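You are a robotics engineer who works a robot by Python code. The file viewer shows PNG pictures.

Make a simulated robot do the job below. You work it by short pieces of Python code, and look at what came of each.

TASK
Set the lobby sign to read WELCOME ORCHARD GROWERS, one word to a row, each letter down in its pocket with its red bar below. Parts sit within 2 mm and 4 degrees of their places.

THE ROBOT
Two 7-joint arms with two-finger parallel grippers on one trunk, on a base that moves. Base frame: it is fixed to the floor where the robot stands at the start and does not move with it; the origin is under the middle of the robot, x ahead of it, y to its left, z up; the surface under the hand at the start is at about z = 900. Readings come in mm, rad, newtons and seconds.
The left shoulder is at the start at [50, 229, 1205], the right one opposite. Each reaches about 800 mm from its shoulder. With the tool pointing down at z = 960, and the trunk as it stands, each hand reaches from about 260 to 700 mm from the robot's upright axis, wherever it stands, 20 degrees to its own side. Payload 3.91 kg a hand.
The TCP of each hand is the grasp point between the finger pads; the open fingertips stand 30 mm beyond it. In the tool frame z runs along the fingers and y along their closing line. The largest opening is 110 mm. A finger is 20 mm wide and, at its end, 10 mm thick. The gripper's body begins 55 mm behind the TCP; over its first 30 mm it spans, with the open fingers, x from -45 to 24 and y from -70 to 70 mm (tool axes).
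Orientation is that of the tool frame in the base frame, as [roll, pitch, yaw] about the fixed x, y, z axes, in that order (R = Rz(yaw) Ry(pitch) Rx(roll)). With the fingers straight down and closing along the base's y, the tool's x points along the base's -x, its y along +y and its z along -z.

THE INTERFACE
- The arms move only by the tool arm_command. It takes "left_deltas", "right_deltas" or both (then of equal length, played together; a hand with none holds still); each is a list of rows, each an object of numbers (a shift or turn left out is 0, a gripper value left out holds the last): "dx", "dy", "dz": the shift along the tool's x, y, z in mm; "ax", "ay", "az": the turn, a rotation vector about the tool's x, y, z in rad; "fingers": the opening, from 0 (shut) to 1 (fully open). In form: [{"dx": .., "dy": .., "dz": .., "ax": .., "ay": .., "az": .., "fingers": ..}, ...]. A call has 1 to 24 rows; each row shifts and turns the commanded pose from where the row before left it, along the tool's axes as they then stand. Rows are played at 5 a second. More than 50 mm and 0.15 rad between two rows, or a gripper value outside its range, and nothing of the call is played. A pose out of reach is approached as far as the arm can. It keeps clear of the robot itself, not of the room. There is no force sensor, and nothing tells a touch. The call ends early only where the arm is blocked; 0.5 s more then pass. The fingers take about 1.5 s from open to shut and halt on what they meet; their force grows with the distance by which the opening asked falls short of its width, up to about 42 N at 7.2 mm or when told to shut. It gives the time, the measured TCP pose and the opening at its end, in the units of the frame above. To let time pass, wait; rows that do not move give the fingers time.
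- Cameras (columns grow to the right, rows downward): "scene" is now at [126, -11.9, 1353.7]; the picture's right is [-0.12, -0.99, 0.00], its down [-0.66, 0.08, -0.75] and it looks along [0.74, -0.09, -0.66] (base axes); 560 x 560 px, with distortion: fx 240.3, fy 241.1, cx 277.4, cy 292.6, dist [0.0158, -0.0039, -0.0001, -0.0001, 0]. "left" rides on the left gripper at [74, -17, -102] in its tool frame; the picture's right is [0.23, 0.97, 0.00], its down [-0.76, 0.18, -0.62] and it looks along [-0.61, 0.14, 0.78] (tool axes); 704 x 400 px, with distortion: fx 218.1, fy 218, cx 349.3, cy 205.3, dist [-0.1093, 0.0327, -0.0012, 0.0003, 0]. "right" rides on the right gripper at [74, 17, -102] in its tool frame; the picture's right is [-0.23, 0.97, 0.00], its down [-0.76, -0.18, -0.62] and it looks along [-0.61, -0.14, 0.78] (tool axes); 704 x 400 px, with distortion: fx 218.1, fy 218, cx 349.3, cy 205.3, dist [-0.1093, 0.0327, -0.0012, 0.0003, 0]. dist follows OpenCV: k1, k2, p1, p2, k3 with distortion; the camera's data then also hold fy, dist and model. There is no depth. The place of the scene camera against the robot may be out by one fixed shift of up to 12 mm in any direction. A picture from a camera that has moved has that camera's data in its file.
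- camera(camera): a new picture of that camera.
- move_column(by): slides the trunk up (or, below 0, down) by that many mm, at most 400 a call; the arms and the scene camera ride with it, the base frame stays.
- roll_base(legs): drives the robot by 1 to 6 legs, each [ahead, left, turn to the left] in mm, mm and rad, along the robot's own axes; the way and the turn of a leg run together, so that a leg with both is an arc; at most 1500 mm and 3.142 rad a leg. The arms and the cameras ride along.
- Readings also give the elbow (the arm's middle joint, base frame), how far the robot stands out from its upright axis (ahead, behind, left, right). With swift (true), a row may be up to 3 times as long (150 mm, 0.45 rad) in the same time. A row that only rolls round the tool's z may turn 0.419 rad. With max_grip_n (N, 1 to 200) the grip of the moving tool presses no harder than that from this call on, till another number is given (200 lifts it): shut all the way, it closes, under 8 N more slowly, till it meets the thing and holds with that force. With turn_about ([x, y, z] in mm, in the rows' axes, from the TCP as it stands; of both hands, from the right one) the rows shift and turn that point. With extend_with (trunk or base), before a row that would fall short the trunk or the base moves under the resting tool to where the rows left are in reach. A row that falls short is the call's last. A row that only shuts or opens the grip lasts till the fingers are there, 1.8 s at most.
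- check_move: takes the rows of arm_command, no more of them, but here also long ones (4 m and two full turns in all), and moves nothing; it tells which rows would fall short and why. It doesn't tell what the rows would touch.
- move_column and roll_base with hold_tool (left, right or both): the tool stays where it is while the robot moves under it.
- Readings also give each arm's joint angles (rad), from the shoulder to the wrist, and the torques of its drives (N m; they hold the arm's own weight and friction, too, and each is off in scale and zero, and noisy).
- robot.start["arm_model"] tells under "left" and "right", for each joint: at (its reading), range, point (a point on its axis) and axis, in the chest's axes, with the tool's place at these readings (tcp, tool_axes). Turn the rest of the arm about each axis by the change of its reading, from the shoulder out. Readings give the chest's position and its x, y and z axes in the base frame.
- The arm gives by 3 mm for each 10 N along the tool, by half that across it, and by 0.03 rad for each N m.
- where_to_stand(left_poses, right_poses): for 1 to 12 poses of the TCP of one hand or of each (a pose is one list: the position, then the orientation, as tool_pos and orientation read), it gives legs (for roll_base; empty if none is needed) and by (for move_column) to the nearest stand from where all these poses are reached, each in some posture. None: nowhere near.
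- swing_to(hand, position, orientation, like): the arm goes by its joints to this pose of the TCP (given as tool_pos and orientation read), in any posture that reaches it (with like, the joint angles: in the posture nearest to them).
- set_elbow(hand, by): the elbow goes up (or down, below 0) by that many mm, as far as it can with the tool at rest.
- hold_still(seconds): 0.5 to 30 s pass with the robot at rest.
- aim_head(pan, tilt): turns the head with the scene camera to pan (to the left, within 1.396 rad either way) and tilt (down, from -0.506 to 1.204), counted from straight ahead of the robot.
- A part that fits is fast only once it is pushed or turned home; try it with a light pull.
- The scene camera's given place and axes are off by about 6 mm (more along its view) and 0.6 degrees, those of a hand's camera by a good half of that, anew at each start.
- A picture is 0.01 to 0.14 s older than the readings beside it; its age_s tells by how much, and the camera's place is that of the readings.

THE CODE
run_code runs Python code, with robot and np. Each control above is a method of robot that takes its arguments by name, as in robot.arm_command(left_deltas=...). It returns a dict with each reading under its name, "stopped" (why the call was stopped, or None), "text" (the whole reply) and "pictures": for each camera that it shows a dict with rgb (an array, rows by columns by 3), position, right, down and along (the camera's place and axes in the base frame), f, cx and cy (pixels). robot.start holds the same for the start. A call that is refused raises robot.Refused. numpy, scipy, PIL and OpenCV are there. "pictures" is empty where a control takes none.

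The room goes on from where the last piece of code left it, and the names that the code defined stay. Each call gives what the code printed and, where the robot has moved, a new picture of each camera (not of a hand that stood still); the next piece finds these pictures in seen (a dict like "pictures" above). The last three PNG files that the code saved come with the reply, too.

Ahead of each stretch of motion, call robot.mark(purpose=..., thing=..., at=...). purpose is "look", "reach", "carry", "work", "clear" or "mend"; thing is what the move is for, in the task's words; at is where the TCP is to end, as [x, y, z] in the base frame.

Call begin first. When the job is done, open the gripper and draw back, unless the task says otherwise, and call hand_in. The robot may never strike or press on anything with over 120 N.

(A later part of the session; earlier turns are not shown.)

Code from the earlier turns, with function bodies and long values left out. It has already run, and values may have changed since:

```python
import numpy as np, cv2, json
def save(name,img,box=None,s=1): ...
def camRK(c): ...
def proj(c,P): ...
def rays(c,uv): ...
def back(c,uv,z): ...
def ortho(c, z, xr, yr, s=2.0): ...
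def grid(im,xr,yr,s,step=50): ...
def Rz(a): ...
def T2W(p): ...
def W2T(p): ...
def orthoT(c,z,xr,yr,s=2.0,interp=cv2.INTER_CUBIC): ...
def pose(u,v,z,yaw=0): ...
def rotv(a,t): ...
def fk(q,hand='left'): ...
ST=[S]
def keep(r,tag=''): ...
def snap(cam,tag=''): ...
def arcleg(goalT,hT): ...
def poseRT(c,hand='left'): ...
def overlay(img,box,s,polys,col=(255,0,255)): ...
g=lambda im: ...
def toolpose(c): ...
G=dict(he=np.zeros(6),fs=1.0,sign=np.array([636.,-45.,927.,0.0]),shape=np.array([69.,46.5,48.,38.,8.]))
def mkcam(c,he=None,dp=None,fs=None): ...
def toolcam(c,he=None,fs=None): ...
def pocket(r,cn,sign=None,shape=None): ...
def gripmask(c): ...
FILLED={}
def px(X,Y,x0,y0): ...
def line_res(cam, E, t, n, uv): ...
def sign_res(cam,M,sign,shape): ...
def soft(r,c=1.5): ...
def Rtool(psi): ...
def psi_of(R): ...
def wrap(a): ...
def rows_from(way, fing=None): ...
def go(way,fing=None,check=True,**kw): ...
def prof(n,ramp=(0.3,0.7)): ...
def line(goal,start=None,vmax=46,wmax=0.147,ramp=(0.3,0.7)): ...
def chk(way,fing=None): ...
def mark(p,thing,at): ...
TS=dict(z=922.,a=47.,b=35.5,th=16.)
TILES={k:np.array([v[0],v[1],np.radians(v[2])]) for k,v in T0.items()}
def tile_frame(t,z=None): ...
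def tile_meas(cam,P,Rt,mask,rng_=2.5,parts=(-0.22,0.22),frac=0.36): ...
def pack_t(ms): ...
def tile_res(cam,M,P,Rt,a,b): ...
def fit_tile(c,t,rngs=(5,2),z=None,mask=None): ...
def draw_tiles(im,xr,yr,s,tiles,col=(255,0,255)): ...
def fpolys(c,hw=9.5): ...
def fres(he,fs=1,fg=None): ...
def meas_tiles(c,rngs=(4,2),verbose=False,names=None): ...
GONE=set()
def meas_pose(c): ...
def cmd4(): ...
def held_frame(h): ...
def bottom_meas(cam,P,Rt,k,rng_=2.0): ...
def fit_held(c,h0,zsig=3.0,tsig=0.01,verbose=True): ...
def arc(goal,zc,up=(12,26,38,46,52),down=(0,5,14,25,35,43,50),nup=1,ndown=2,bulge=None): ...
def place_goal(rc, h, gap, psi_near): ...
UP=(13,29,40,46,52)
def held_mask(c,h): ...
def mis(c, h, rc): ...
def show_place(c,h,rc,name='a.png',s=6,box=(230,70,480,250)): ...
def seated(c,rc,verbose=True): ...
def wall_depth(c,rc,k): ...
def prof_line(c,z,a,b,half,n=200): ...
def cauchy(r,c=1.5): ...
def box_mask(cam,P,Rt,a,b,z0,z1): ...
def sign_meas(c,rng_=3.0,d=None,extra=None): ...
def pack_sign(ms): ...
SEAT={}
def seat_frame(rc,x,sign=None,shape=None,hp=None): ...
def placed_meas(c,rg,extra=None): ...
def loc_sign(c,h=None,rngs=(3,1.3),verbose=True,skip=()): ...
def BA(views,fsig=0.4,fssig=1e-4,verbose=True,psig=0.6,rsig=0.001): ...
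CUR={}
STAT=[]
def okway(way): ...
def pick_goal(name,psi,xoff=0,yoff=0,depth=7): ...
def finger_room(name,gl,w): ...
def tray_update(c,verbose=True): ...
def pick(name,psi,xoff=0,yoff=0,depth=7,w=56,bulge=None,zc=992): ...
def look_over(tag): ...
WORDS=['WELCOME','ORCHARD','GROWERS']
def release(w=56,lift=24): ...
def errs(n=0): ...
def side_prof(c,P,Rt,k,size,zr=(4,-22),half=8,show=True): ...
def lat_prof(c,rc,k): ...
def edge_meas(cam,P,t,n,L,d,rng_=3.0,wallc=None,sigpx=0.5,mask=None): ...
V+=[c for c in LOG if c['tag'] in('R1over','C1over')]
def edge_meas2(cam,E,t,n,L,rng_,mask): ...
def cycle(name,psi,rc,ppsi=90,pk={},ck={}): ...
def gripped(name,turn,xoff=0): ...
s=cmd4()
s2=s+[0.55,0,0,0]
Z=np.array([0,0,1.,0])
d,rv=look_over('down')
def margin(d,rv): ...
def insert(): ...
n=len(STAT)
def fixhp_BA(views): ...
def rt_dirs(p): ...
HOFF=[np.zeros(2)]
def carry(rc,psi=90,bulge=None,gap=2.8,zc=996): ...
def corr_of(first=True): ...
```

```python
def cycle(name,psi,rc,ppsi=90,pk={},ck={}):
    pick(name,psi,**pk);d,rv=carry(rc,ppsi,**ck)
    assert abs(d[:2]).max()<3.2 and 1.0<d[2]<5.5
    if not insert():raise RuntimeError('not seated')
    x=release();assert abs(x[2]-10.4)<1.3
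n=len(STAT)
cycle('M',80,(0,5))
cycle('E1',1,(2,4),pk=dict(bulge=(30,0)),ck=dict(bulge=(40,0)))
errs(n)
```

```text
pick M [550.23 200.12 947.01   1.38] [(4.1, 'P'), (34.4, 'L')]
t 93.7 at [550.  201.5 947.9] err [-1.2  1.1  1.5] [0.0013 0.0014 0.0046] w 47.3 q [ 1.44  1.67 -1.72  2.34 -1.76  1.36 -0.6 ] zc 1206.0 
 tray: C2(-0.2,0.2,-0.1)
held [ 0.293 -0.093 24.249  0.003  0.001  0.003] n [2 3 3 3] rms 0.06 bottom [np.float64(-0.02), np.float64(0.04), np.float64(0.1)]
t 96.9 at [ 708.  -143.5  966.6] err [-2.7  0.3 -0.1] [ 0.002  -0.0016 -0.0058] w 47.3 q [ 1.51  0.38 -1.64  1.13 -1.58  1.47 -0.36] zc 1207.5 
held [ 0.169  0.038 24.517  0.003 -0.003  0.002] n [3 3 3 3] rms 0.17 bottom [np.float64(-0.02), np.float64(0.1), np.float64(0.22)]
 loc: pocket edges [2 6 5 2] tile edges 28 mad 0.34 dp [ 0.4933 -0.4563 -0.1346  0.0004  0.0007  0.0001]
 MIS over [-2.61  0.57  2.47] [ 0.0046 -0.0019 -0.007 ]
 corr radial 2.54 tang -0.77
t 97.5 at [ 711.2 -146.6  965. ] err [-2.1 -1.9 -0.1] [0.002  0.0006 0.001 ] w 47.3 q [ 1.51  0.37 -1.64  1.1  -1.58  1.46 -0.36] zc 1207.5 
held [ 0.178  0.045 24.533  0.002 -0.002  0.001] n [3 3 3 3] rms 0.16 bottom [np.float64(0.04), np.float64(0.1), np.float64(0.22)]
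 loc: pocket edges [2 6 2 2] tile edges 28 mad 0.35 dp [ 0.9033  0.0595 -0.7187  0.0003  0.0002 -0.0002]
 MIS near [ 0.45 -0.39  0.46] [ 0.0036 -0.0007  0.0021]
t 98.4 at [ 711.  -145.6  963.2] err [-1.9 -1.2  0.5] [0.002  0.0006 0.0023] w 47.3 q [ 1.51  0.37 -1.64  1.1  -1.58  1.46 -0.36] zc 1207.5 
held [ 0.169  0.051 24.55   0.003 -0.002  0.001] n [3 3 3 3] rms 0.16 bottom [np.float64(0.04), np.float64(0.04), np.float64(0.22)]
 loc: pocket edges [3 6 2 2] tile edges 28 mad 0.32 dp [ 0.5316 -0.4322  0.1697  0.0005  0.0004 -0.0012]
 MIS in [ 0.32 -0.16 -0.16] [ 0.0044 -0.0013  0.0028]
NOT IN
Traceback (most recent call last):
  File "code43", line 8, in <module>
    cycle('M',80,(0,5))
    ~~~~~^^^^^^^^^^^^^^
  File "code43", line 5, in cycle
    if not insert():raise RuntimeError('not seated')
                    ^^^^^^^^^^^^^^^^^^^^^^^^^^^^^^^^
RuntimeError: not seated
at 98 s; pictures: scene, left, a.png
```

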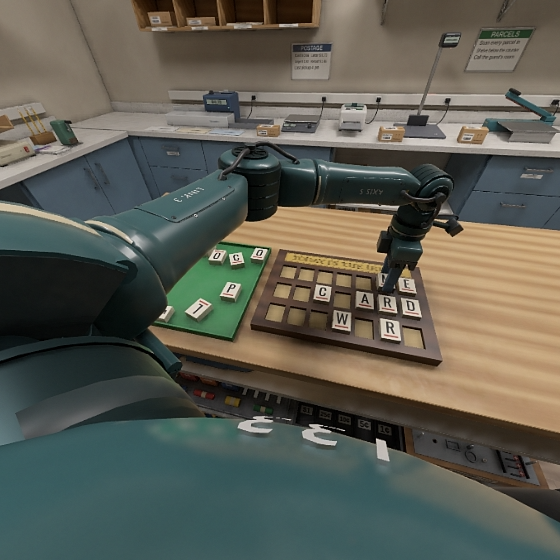

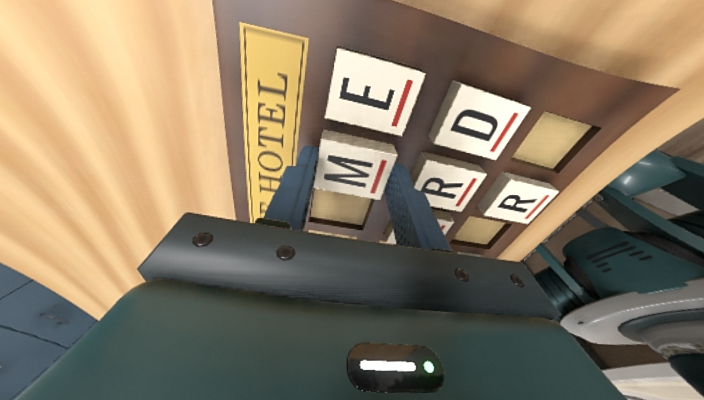

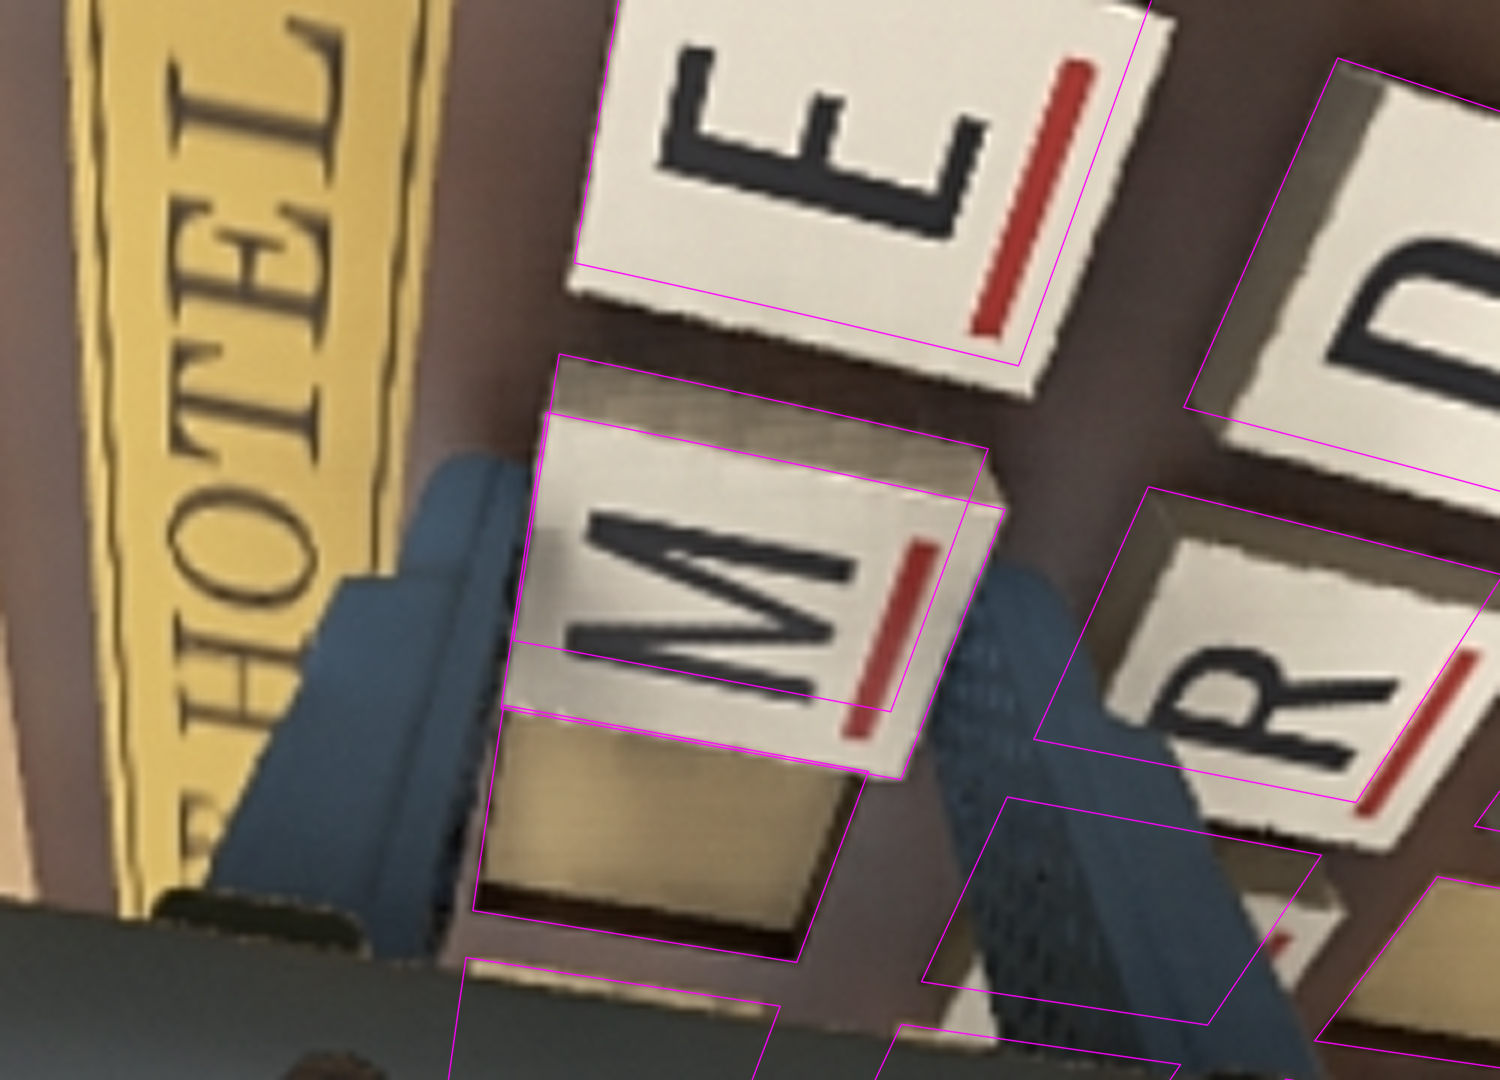

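```python
print(ST[0]['left_joint torques']);errs(n)
s=cmd4();mark('mend','letter M',s-3*Z)
s2=s+[-0.3,0.35,0,0]
go([s2+1.6*Z,s2+1.2*Z,s2-0.5*Z]);d,rv=look_over('in2');print(ST[0]['left_joint torques'])
```

```text
[20.16, -1.16, 4.01, -0.99, -0.25, -0.2, 0.15]
M over true-cmd [-1.63 -0.8  -0.26] [ 0.002  -0.0004 -0.0067] mis [-2.61  0.57  2.47] age 0.023
M near true-cmd [-1.02 -0.82 -0.69] [ 0.0013  0.0006 -0.0013] mis [ 0.45 -0.39  0.46] age 0.022
M in true-cmd [-0.82 -0.93  1.18] [ 0.0021 -0.0001  0.0002] mis [ 0.32 -0.16 -0.16] age 0.02
t 99.2 at [ 711.4 -145.7  962.8] err [-1.2 -1.7  0.6] [0.002  0.0006 0.0023] w 47.3 q [ 1.5   0.37 -1.64  1.11 -1.58  1.46 -0.36] zc 1207.5 
held [ 0.172  0.066 24.616  0.003  0.     0.001] n [3 3 3 3] rms 0.15 bottom [np.float64(-0.14), np.float64(-0.14), np.float64(-0.08)]
 loc: pocket edges [2 6 2 2] tile edges 28 mad 0.25 dp [ 0.5359 -0.2606 -0.2876 -0.0002 -0.0003 -0.0011]
 MIS in2 [ 0.23 -0.09 -1.55] [0.0018 0.     0.0025]
[21.05, -0.28, 4.4, -0.79, -0.12, -0.14, 0.07]
at 99 s; pictures: scene, a.png
```

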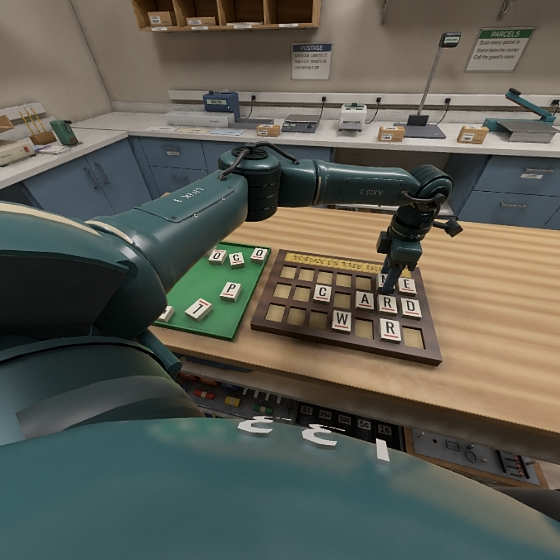

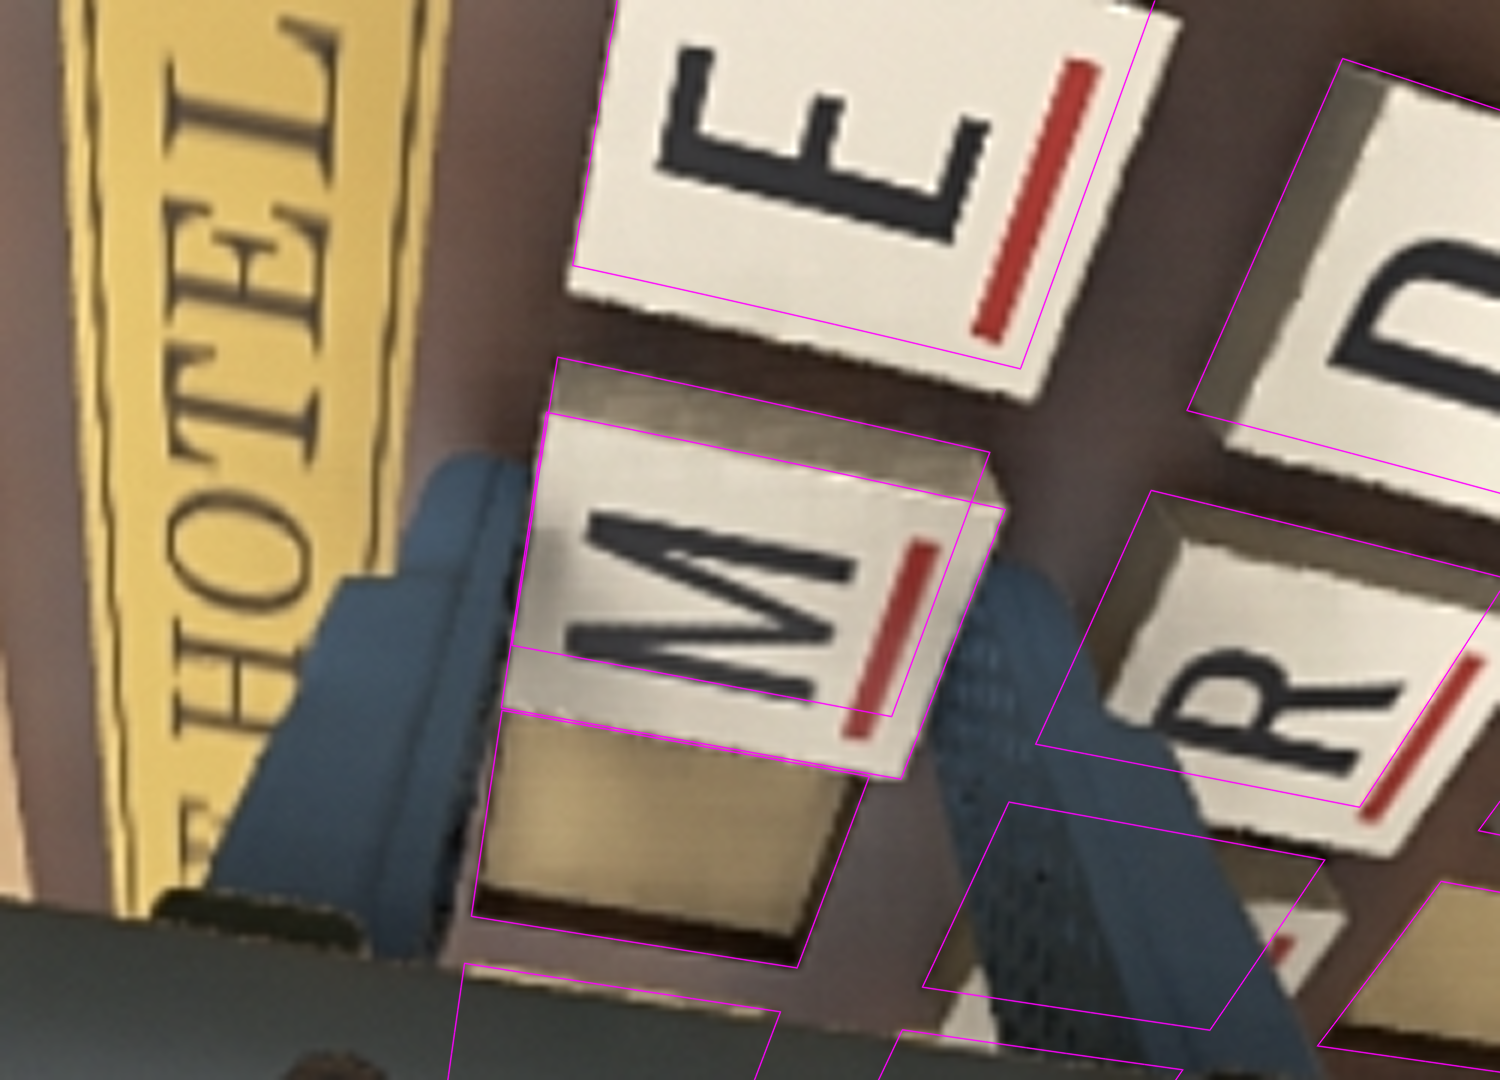

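```python
mark('carry','letter M',cmd4()-4.5*Z);go([cmd4()-Z*(CUR['d'][2]+6.1)]);d,rv=look_over('down');assert d[2]<-4.8
release()
AIM=np.array([0,0.15,0])
def look_over(tag):
    c=snap('left',CUR['name']+tag);h=CUR['h']=fit_held(c,CUR['h0'],0.4,0.005,verbose=False);loc_sign(c,h,verbose=(tag=='over'))
    d,rv=mis(c,h,CUR['rc']);print(' MIS',tag,d.round(2),rv.round(4),'held',h[:3].round(1),'tq',ST[0]['left_joint torques'][0]);STAT.append((CUR['name'],tag,d,rv,cmd4()))
    if abs(h[3])<1:d=d-AIM
    CUR.update(d=d,rv=rv,c=c);show_place(c,h,CUR['rc'],s=4);return d,rv
def insert():
    d=CUR['d'];s=cmd4()+corr_of()
    go([s-Z*(d[2]-1.2)*0.6,s-Z*(d[2]-1.2)]);d,rv=look_over('near')
    if margin(d,rv)<0.36 or d[2]<-0.6:
        s=cmd4();go([s-Z*(d[2]+1.2),s-Z*(d[2]+4),s-Z*(d[2]+6.1)])
    else:
        s=cmd4()+corr_of(False);go([s,s-Z*(d[2]-0.3),s-Z*(d[2]+2.5)]);d,rv=look_over('in')
        if d[2]>-0.8 or abs(CUR['h'][2]-CUR['h0'][2])>0.9 or abs(rv[:2]).max()>0.02:print('NOT IN');return False
        go([cmd4()-Z*(d[2]+6.1)])
    d,rv=look_over('down')
    if d[2]>-4.7 or abs(rv[:2]).max()>0.03:print('NOT DOWN');return False
    return True
def corr_of(first=True):
    d,rv=CUR['d'],CUR['rv'];e=-(Rz(G['sign'][3])@d)[:2]
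    if not first:return np.r_[e,0,-0.6*rv[2]]
    r_,t_=rt_dirs(cmd4());a,b=e@r_,e@t_
    a=a*0.87 if a>-0.15 else min(-0.1,a*0.8+0.5)
    b=b*0.9 if b>0 else b*0.7
    print(' corr radial %.2f tang %.2f'%(a,b));return np.r_[a*r_+b*t_,0,-0.6*rv[2]]
HOFF[0]=np.array([-0.7,0.1])
n=len(STAT)
cycle('E1',1,(2,4),pk=dict(bulge=(30,0)),ck=dict(bulge=(40,0)))
errs(n)
```

```text
t 99.9 at [ 712.2 -144.5  960.4] err [-0.4 -0.4  2.8] [0.002  0.0006 0.0023] w 47.3 q [ 1.5   0.37 -1.64  1.1  -1.59  1.45 -0.36] zc 1207.5 
held [ 0.153  0.052 24.512  0.003 -0.003  0.002] n [3 3 3 3] rms 0.15 bottom [np.float64(-0.98), np.float64(-0.92), np.float64(-0.92)]
 loc: pocket edges [3 6 2 1] tile edges 28 mad 0.2 dp [-0.2944  0.7405 -0.9448  0.0003 -0.0003 -0.0005]
 MIS down [ 0.14  0.61 -5.42] [ 0.0053 -0.0012  0.003 ]
t 101.1 at [ 711.6 -143.1  981.4] err [-0.9  1.  -0.2] [0.002  0.0006 0.0023] w 56.5 q [ 1.53  0.38 -1.63  1.12 -1.57  1.49 -0.36] zc 1207.5 
 loc: pocket edges [3 6 4 4] tile edges 36 mad 0.26 dp [ 0.1813 -0.804  -0.4828  0.0002  0.0002 -0.0007]
seated (0, 5) [ 0.116  0.431 10.485  0.001] [3 3 3 3] 0.07
pick E1 [521.9  344.58 947.01   0.02] [(18.9, 'L'), (73.3, 'N')]
t 105.8 at [520.9 344.6 946.8] err [-2.  -0.3  0.4] [-0.0017  0.003   0.0001] w 47.1 q [ 1.53  2.16 -1.81  2.26 -1.73  1.35 -2.53] zc 1206.2 
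 tray: N(-0.0,-0.3,0.0) U(-0.0,0.1,0.1) L(0.0,0.0,0.4) R4(0.0,0.3,0.1)
held [-0.797 -0.098 22.719  0.     0.004 -0.   ] n [1 3 3 1] rms 0.04 bottom [np.float64(0.22), np.float64(0.4), np.float64(0.34)]
t 109.5 at [573.1 -98.3 965.8] err [-1.  -1.6  0.6] [-0.002   0.0006  0.0042] w 47.1 q [ 1.52  0.61 -1.67  1.83 -1.64  1.46  0.13] zc 1206.7 
 loc: pocket edges [5 5 4 4] tile edges 29 mad 0.45 dp [ 0.1022  0.1872  0.3608 -0.001  -0.     -0.0006]
 MIS over [-0.23 -0.37  3.85] [ 0.0032 -0.0006  0.0035] held [-0.5  0.  22.7] tq 17.19
 corr radial -0.10 tang -0.37
t 110.1 at [572.7 -97.  964. ] err [-1.6 -0.7  1.5] [-0.002  -0.0006  0.0043] w 47.1 q [ 1.52  0.61 -1.67  1.83 -1.65  1.46  0.13] zc 1206.7 
 MIS near [-0.52  0.35  1.25] [ 0.0016 -0.0018  0.0024] held [-0.5  0.  22.7] tq 16.8
t 111.1 at [573.1 -97.7 957.8] err [-1.7 -1.2 -1. ] [-0.002  -0.0006  0.0057] w 47.1 q [ 1.51  0.6  -1.68  1.83 -1.66  1.45  0.12] zc 1206.7 
 MIS in [-0.05 -0.35 -3.17] [ 0.0025 -0.0017  0.002 ] held [-0.6  0.  22.7] tq 16.74
t 111.7 at [573.4 -97.5 957.8] err [-1.4 -0.9  2. ] [-0.002   0.0006  0.0057] w 47.1 q [ 1.51  0.61 -1.68  1.83 -1.66  1.44  0.12] zc 1206.7 
 MIS down [ 0.46  0.56 -5.25] [ 0.0018 -0.0014  0.002 ] held [-0.6  0.  22.7] tq 15.62
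t 113.0 at [573.4 -96.5 978.7] err [-1.4  0.  -1.1] [-0.001   0.0004 -0.0033] w 56.4 q [ 1.54  0.61 -1.65  1.84 -1.62  1.48  0.11] zc 1206.6 
 loc: pocket edges [5 5 6 6] tile edges 42 mad 0.33 dp [ 0.0234 -0.3245  0.189  -0.0009  0.      0.    ]
seated (2, 4) [ 0.368  0.453 10.73   0.003] [3 3 3 3] 0.16
E1 over true-cmd [-0.38 -1.22  0.87] [-0.002   0.0001  0.0022] mis [-0.23 -0.37  3.85] age 0.035
E1 near true-cmd [-0.94 -0.77  0.86] [-0.0033 -0.0017  0.0027] mis [-0.52  0.35  1.25] age 0.034
E1 in true-cmd [-0.96 -1.34  0.21] [-0.0022 -0.0013  0.0046] mis [-0.05 -0.35 -3.17] age 0.032
E1 down true-cmd [-0.41 -0.42  1.07] [-0.0035 -0.0005  0.0043] mis [ 0.46  0.56 -5.25] age 0.031
at 113 s; pictures: scene, left, a.png
```

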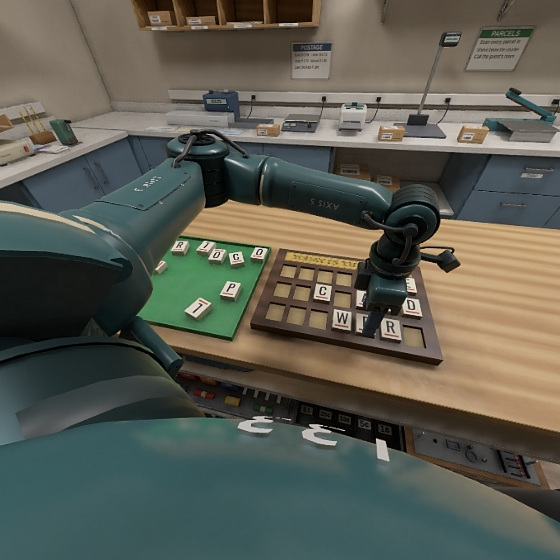

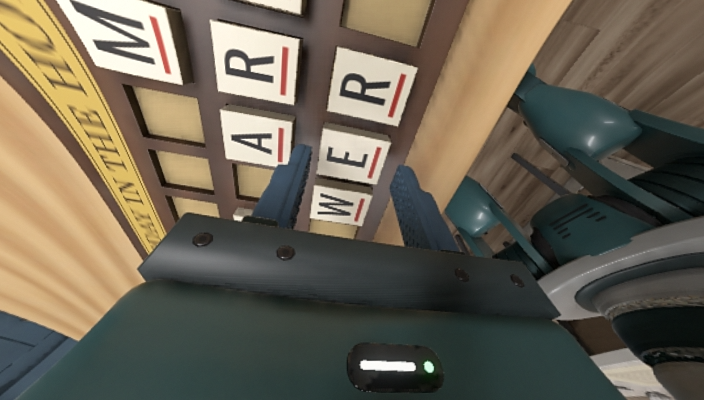

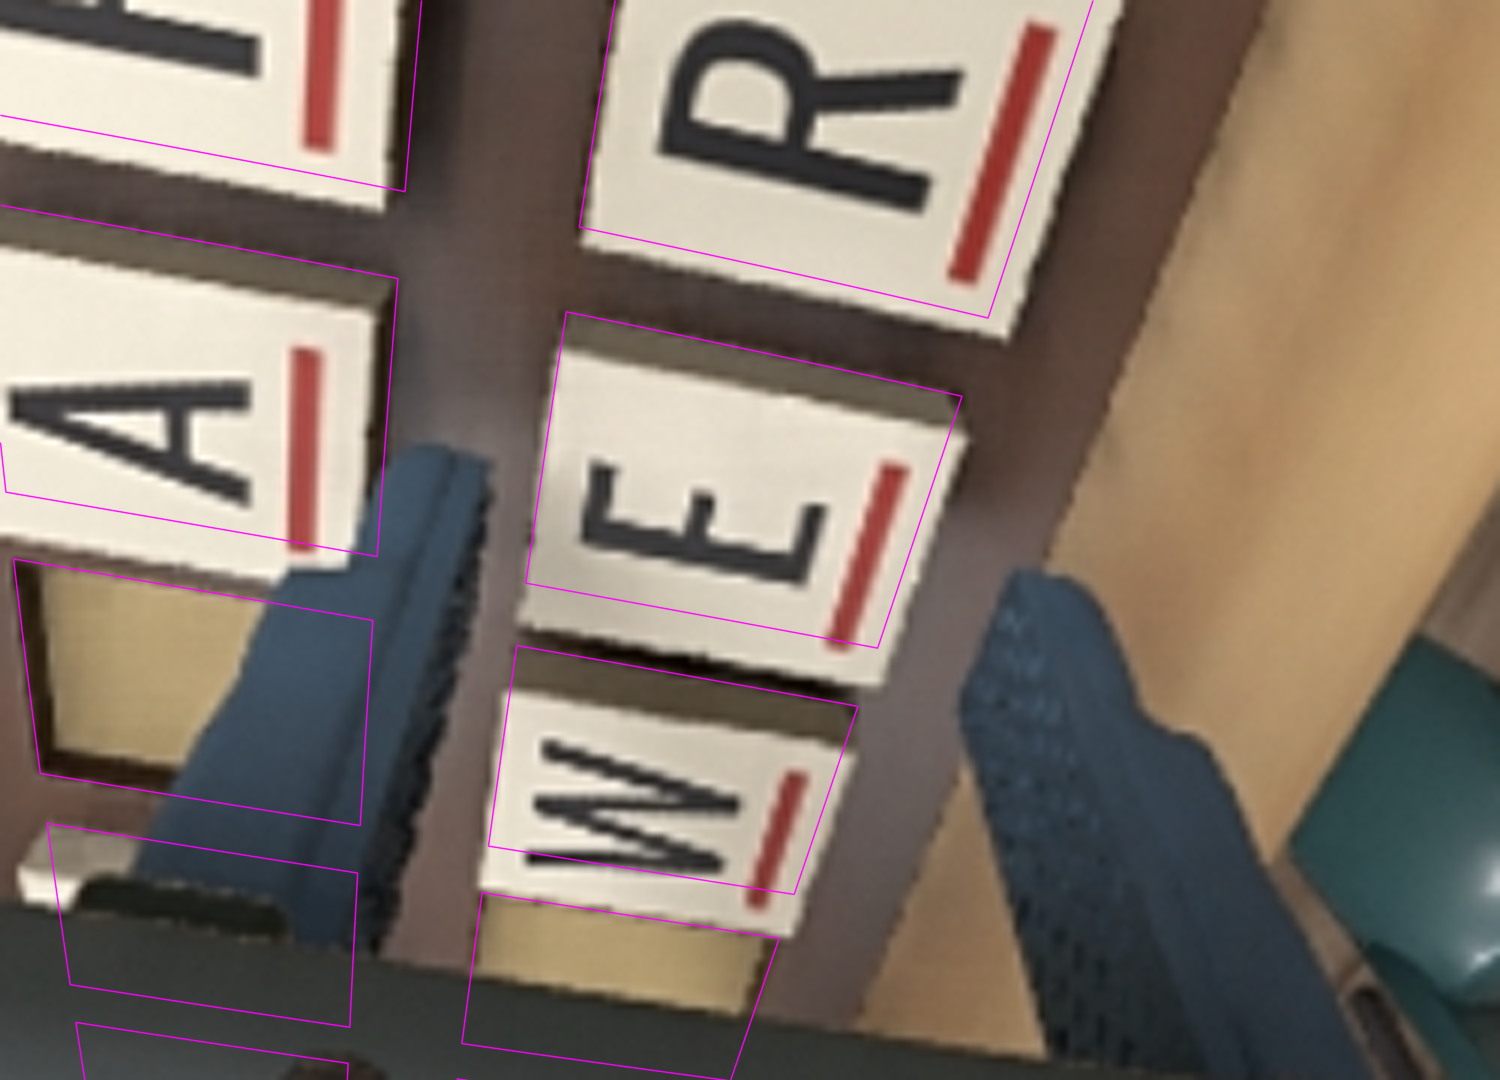

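```python
AIM=np.array([0,0.1,0])
n=len(STAT)
cycle('O2',89,(0,4),pk=dict(depth=5.8,yoff=0.7))
save('b.png',CUR['cg']['rgb'],(180,60,520,250),3)
cycle('C2',118,(0,3))
errs(n)
```

```text
pick O2 [768.21 184.16 948.21   1.56] [(51.6, 'C2'), (18.9, 'C2')]
t 116.5 at [769.1 185.5 948.8] err [-0.1  1.1  1.2] [-0.002   0.0016  0.0033] w 47.4 q [ 1.49  1.18 -1.68  1.42 -1.57  1.39 -0.87] zc 1206.2 
 tray: P(0.1,0.7,0.1)
held [ 1.089 -0.021 25.03   0.003 -0.005 -0.002] n [2 3 3 3] rms 0.06 bottom []
t 119.3 at [711.  -96.4 967.9] err [-1.2 -0.3  0.4] [-0.001   0.0016 -0.0008] w 47.2 q [ 1.52  0.53 -1.64  1.29 -1.59  1.46 -0.35] zc 1206.5 
 loc: pocket edges [2 4 4 1] tile edges 48 mad 0.39 dp [-0.2944 -0.2872 -0.823  -0.0011 -0.0002  0.001 ]
 MIS over [-0.8   0.    2.13] [-0.0008  0.0009  0.0016] held [ 0.9  0.1 25.4] tq 20.2
 corr radial 0.54 tang -0.36
t 119.8 at [711.5 -96.1 967. ] err [-1.4 -0.   0.5] [-0.002   0.0026  0.0022] w 47.2 q [ 1.52  0.53 -1.64  1.29 -1.59  1.46 -0.35] zc 1206.5 
 MIS near [0.23 0.49 1.97] [-0.0005  0.0016  0.0025] held [ 0.9  0.1 25.4] tq 20.03
t 120.7 at [710.6 -96.6 963.1] err [-2.  -0.1  1. ] [0.     0.0016 0.0026] w 47.2 q [ 1.51  0.53 -1.64  1.28 -1.59  1.45 -0.35] zc 1206.5 
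 MIS in [ 0.09  0.44 -3.15] [-0.0007  0.0011  0.0018] held [ 0.9  0.1 25.4] tq 20.25
t 121.2 at [711.4 -97.1 959.9] err [-1.3 -0.6  0.8] [0.     0.0016 0.0036] w 47.2 q [ 1.5   0.53 -1.64  1.28 -1.6   1.45 -0.35] zc 1206.5 
 MIS down [ 0.16  0.44 -5.3 ] [0.0008 0.     0.0018] held [ 0.9  0.1 25.3] tq 20.2
t 122.5 at [711.8 -97.3 983.8] err [-0.8 -0.8  0.7] [0.     0.0016 0.0036] w 56.2 q [ 1.54  0.54 -1.63  1.3  -1.58  1.49 -0.35] zc 1206.5 
 loc: pocket edges [4 4 4 4] tile edges 56 mad 0.28 dp [ 0.6228 -0.1627 -0.069  -0.0008  0.      0.0001]
seated (0, 4) [ 0.179  0.156 10.758  0.001] [3 3 3 3] 0.09
pick C2 [735.11 239.32 947.01   2.06] [(14.2, 'O1'), (43.2, 'O1')]
t 126.2 at [734.2 239.2 946.2] err [-1.9 -0.4 -0.2] [ 0.0029  0.0009 -0.003 ] w 47.5 q [ 1.43  1.36 -1.63  1.57 -1.6   1.38 -0.41] zc 1208.5 
 tray: 
held [ 0.157  0.101 22.455 -0.    -0.008  0.011] n [3 3 3 3] rms 0.15 bottom [np.float64(-0.02), np.float64(-0.02), np.float64(0.04)]
t 129.0 at [711.5 -50.9 965.4] err [-1.4 -0.8  0.5] [0.     0.0026 0.0022] w 47.1 q [ 1.53  0.67 -1.66  1.41 -1.58  1.45 -0.36] zc 1204.9 
 loc: pocket edges [1 6 3 2] tile edges 45 mad 0.46 dp [ 0.4587 -0.085  -0.1021  0.0001  0.0003  0.0009]
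 MIS over [0.24 0.38 3.37] [0.0036 0.004  0.002 ] held [-0.   0.1 22.8] tq 18.58
 corr radial -0.07 tang 0.32
t 129.6 at [712.  -51.3 963.2] err [-0.8 -1.   0.5] [0.     0.0026 0.0034] w 47.1 q [ 1.52  0.67 -1.66  1.41 -1.58  1.45 -0.36] zc 1204.9 
 MIS near [0.16 0.53 0.44] [0.0035 0.0034 0.0023] held [-0.   0.1 22.8] tq 19.09
t 130.6 at [710.9 -50.6 959.9] err [-1.6  0.1  0.1] [ 0.0001  0.0036 -0.0032] w 47.1 q [ 1.52  0.67 -1.66  1.41 -1.59  1.44 -0.37] zc 1204.9 
 MIS in [-0.5  0.1 -2.3] [ 0.0014  0.0037 -0.0071] held [-0.1  0.1 22.8] tq 18.89
t 131.1 at [712.  -50.5 957.4] err [-0.6  0.2  1.4] [ 0.0021  0.0036 -0.0032] w 47.1 q [ 1.52  0.67 -1.67  1.41 -1.59  1.44 -0.37] zc 1204.9 
 MIS down [-0.46  0.2  -5.41] [ 0.0046  0.0025 -0.0073] held [-0.1  0.1 22.8] tq 18.91
t 132.4 at [712.4 -50.9 981.2] err [-0.2 -0.2  1.2] [ 0.      0.0016 -0.0032] w 56.3 q [ 1.55  0.68 -1.65  1.42 -1.57  1.48 -0.37] zc 1204.9 
 loc: pocket edges [2 6 2 4] tile edges 55 mad 0.48 dp [ 0.4546  0.1822 -0.7571  0.0001  0.0006  0.0002]
seated (0, 3) [-0.437 -0.074 10.779 -0.002] [3 3 3 3] 0.08
O2 over true-cmd [-0.74 -1.07 -0.49] [-0.0025  0.0005 -0.0004] mis [-0.8   0.    2.13] age 0.018
O2 near true-cmd [-0.33 -0.58  0.29] [-0.0029  0.0013  0.0012] mis [0.23 0.49 1.97] age 0.017
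O2 in true-cmd [-0.24 -0.29 -0.38] [-0.0024  0.0012  0.0022] mis [ 0.09  0.44 -3.15] age 0.016
O2 down true-cmd [-0.2  -0.32  0.36] [-0.002   0.0008  0.0024] mis [ 0.16  0.44 -5.3 ] age 0.015
C2 over true-cmd [ 0.06 -0.87  0.73] [0.0011 0.0033 0.0023] mis [0.24 0.38 3.37] age 0.035
C2 near true-cmd [ 0.18 -0.46 -0.06] [0.0011 0.0026 0.004 ] mis [0.16 0.53 0.44] age 0.034
C2 in true-cmd [-0.3  -0.42  0.19] [ 0.0004  0.0027 -0.003 ] mis [-0.5  0.1 -2.3] age 0.033
C2 down true-cmd [-0.28 -0.44  0.82] [ 0.0018  0.0027 -0.0034] mis [-0.46  0.2  -5.41] age 0.032
at 132 s; pictures: scene, left, b.png, a.png
```

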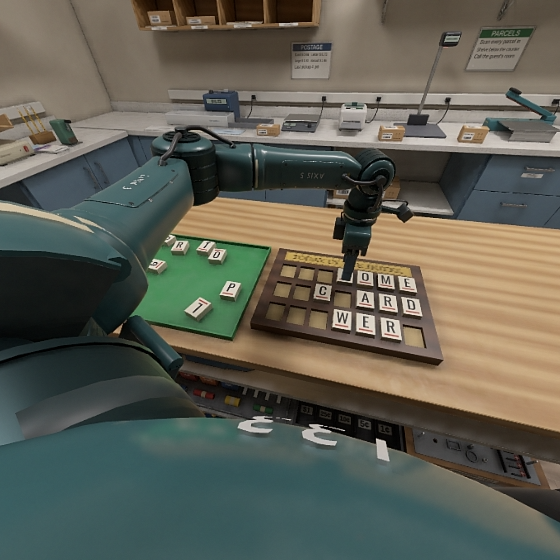

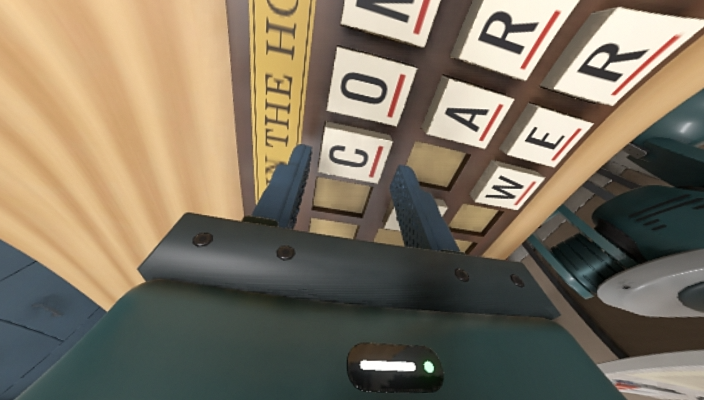

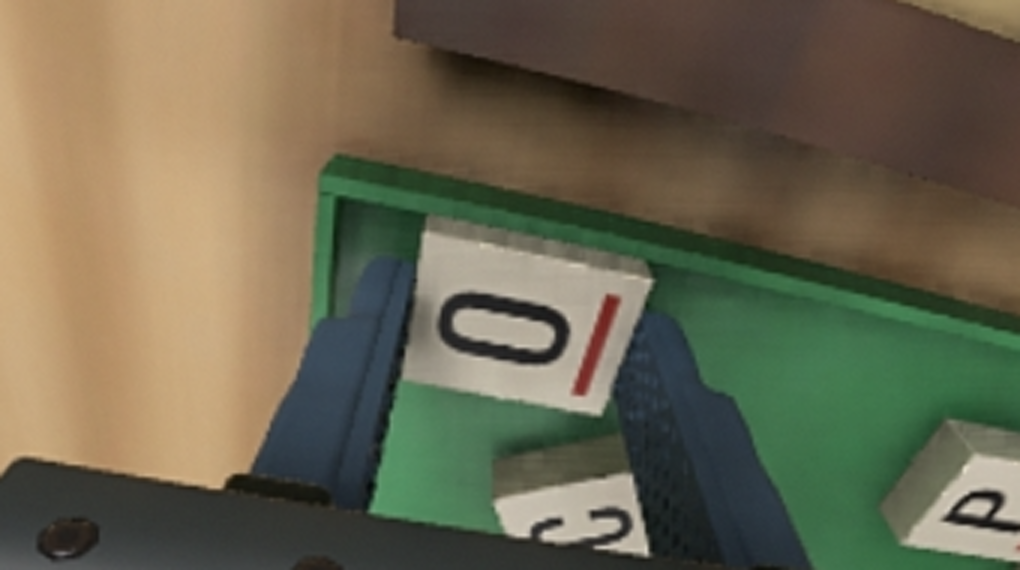

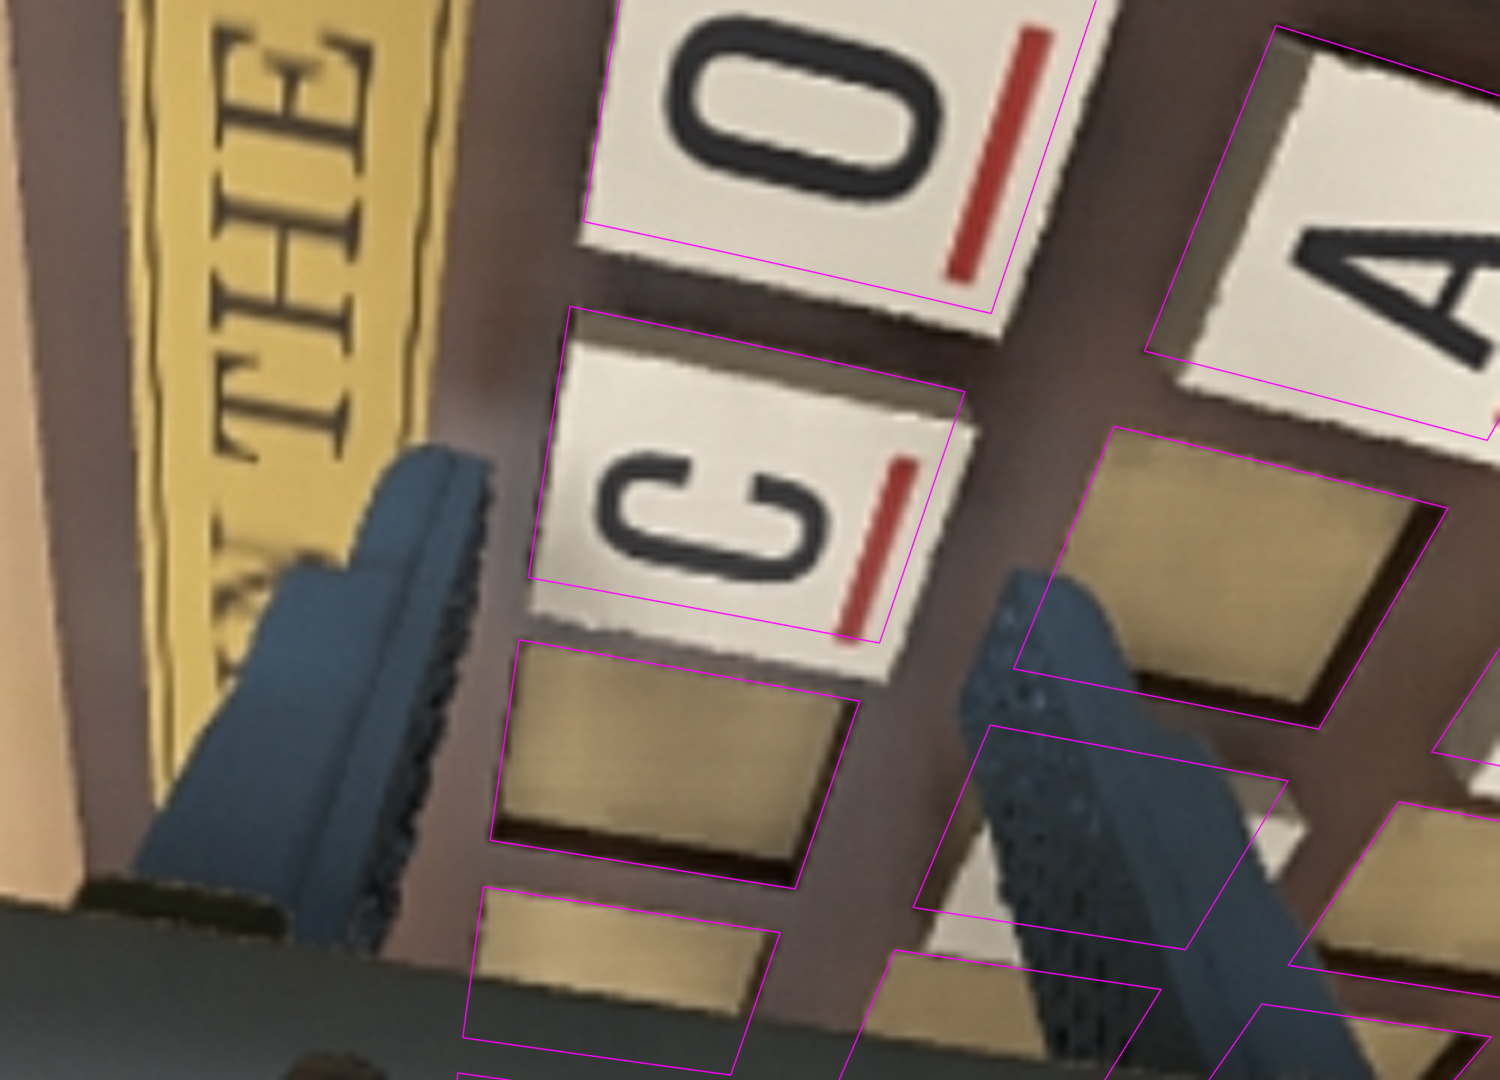

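```python
def corr_of(first=True):
    d,rv=CUR['d'],CUR['rv'];e=-(Rz(G['sign'][3])@d)[:2]
    if not first:return np.r_[e*0.9,0,-0.6*rv[2]]
    e=e+[0.05,-0.38];r_,t_=rt_dirs(cmd4());a,b=e@r_,e@t_
    a=a*0.85 if a>0 else a*0.6
    b=b*0.9
    print(' corr radial %.2f tang %.2f'%(a,b));return np.r_[a*r_+b*t_,0,-0.6*rv[2]]
n=len(STAT)
cycle('R3',101,(1,1))
xr=(600,850);yr=(380,700)
save('b.png',draw_tiles(grid(orthoT(mkcam(CUR['cg']),TS['z'],xr,yr,3),xr,yr,3),xr,yr,3,{k:t for k,t in TILES.items() if k not in GONE}))
errs(n)
```

```text
pick R3 [752.91 419.75 947.01   1.77] [(20.1, 'O3'), (34.0, 'G')]
t 136.8 at [752.8 421.4 945.1] err [-1.1  1.3 -1.3] [-0.0021  0.0053  0.0019] w 47.3 q [ 1.39  1.5  -1.62  1.15 -1.48  1.36 -1.26] zc 1207.2 
 tray: T(-0.2,0.6,-0.0)
held [-0.152  0.114 23.308 -0.    -0.006  0.012] n [3 3 3 3] rms 0.23 bottom [np.float64(-0.08), np.float64(0.04), np.float64(0.16)]
t 140.2 at [644.2  43.1 965.5] err [-1.1 -1.1 -0.2] [-0.003   0.0016  0.0022] w 47.3 q [ 1.42  1.04 -1.55  1.89 -1.68  1.49 -0.25] zc 1207.3 
 loc: pocket edges [ 7 10  7  7] tile edges 13 mad 0.34 dp [ 0.3894 -0.0725  0.2561  0.0008  0.0005 -0.0006]
 MIS over [ 0.16 -0.02  1.23] [ 0.0009  0.0004 -0.0053] held [-0.3  0.1 23.7] tq 14.18
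 corr radial -0.01 tang 0.25
t 140.7 at [644.2  43.1 965.7] err [-1.  -0.9 -0. ] [-0.003   0.0016 -0.003 ] w 47.3 q [ 1.42  1.04 -1.55  1.89 -1.68  1.49 -0.25] zc 1207.3 
 MIS near [ 0.2  -0.04  1.48] [-0.0001  0.0003 -0.0052] held [-0.3  0.  23.6] tq 14.87
t 141.6 at [643.4  43.6 956.4] err [-1.8 -0.4 -1.7] [-0.003   0.0036 -0.001 ] w 47.3 q [ 1.4   1.04 -1.56  1.88 -1.69  1.47 -0.25] zc 1207.2 
 MIS down [ 0.37  0.43 -5.37] [ 0.0012  0.0027 -0.0054] held [-0.3  0.  23.5] tq 14.81
t 142.8 at [646.5  43.9 981.5] err [ 1.3 -0.1 -0.6] [-0.003   0.0036 -0.001 ] w 56.1 q [ 1.44  1.04 -1.52  1.89 -1.65  1.53 -0.25] zc 1207.2 
 loc: pocket edges [7 9 8 7] tile edges 21 mad 0.43 dp [-0.1978 -1.0935  0.7489  0.0005  0.0004  0.001 ]
seated (1, 1) [ 0.343  0.222 10.8   -0.002] [3 3 3 3] 0.13
R3 over true-cmd [-0.76 -1.04 -1.39] [-0.0026  0.0025  0.0011] mis [ 0.16 -0.02  1.23] age 0.016
R3 near true-cmd [-0.68 -0.77 -1.17] [-0.0026  0.0022 -0.0024] mis [ 0.2  -0.04  1.48] age 0.016
R3 down true-cmd [-0.41 -0.33 -0.58] [-0.0025  0.0048 -0.0018] mis [ 0.37  0.43 -5.37] age 0.014
at 143 s; pictures: scene, left, a.png, b.png
```

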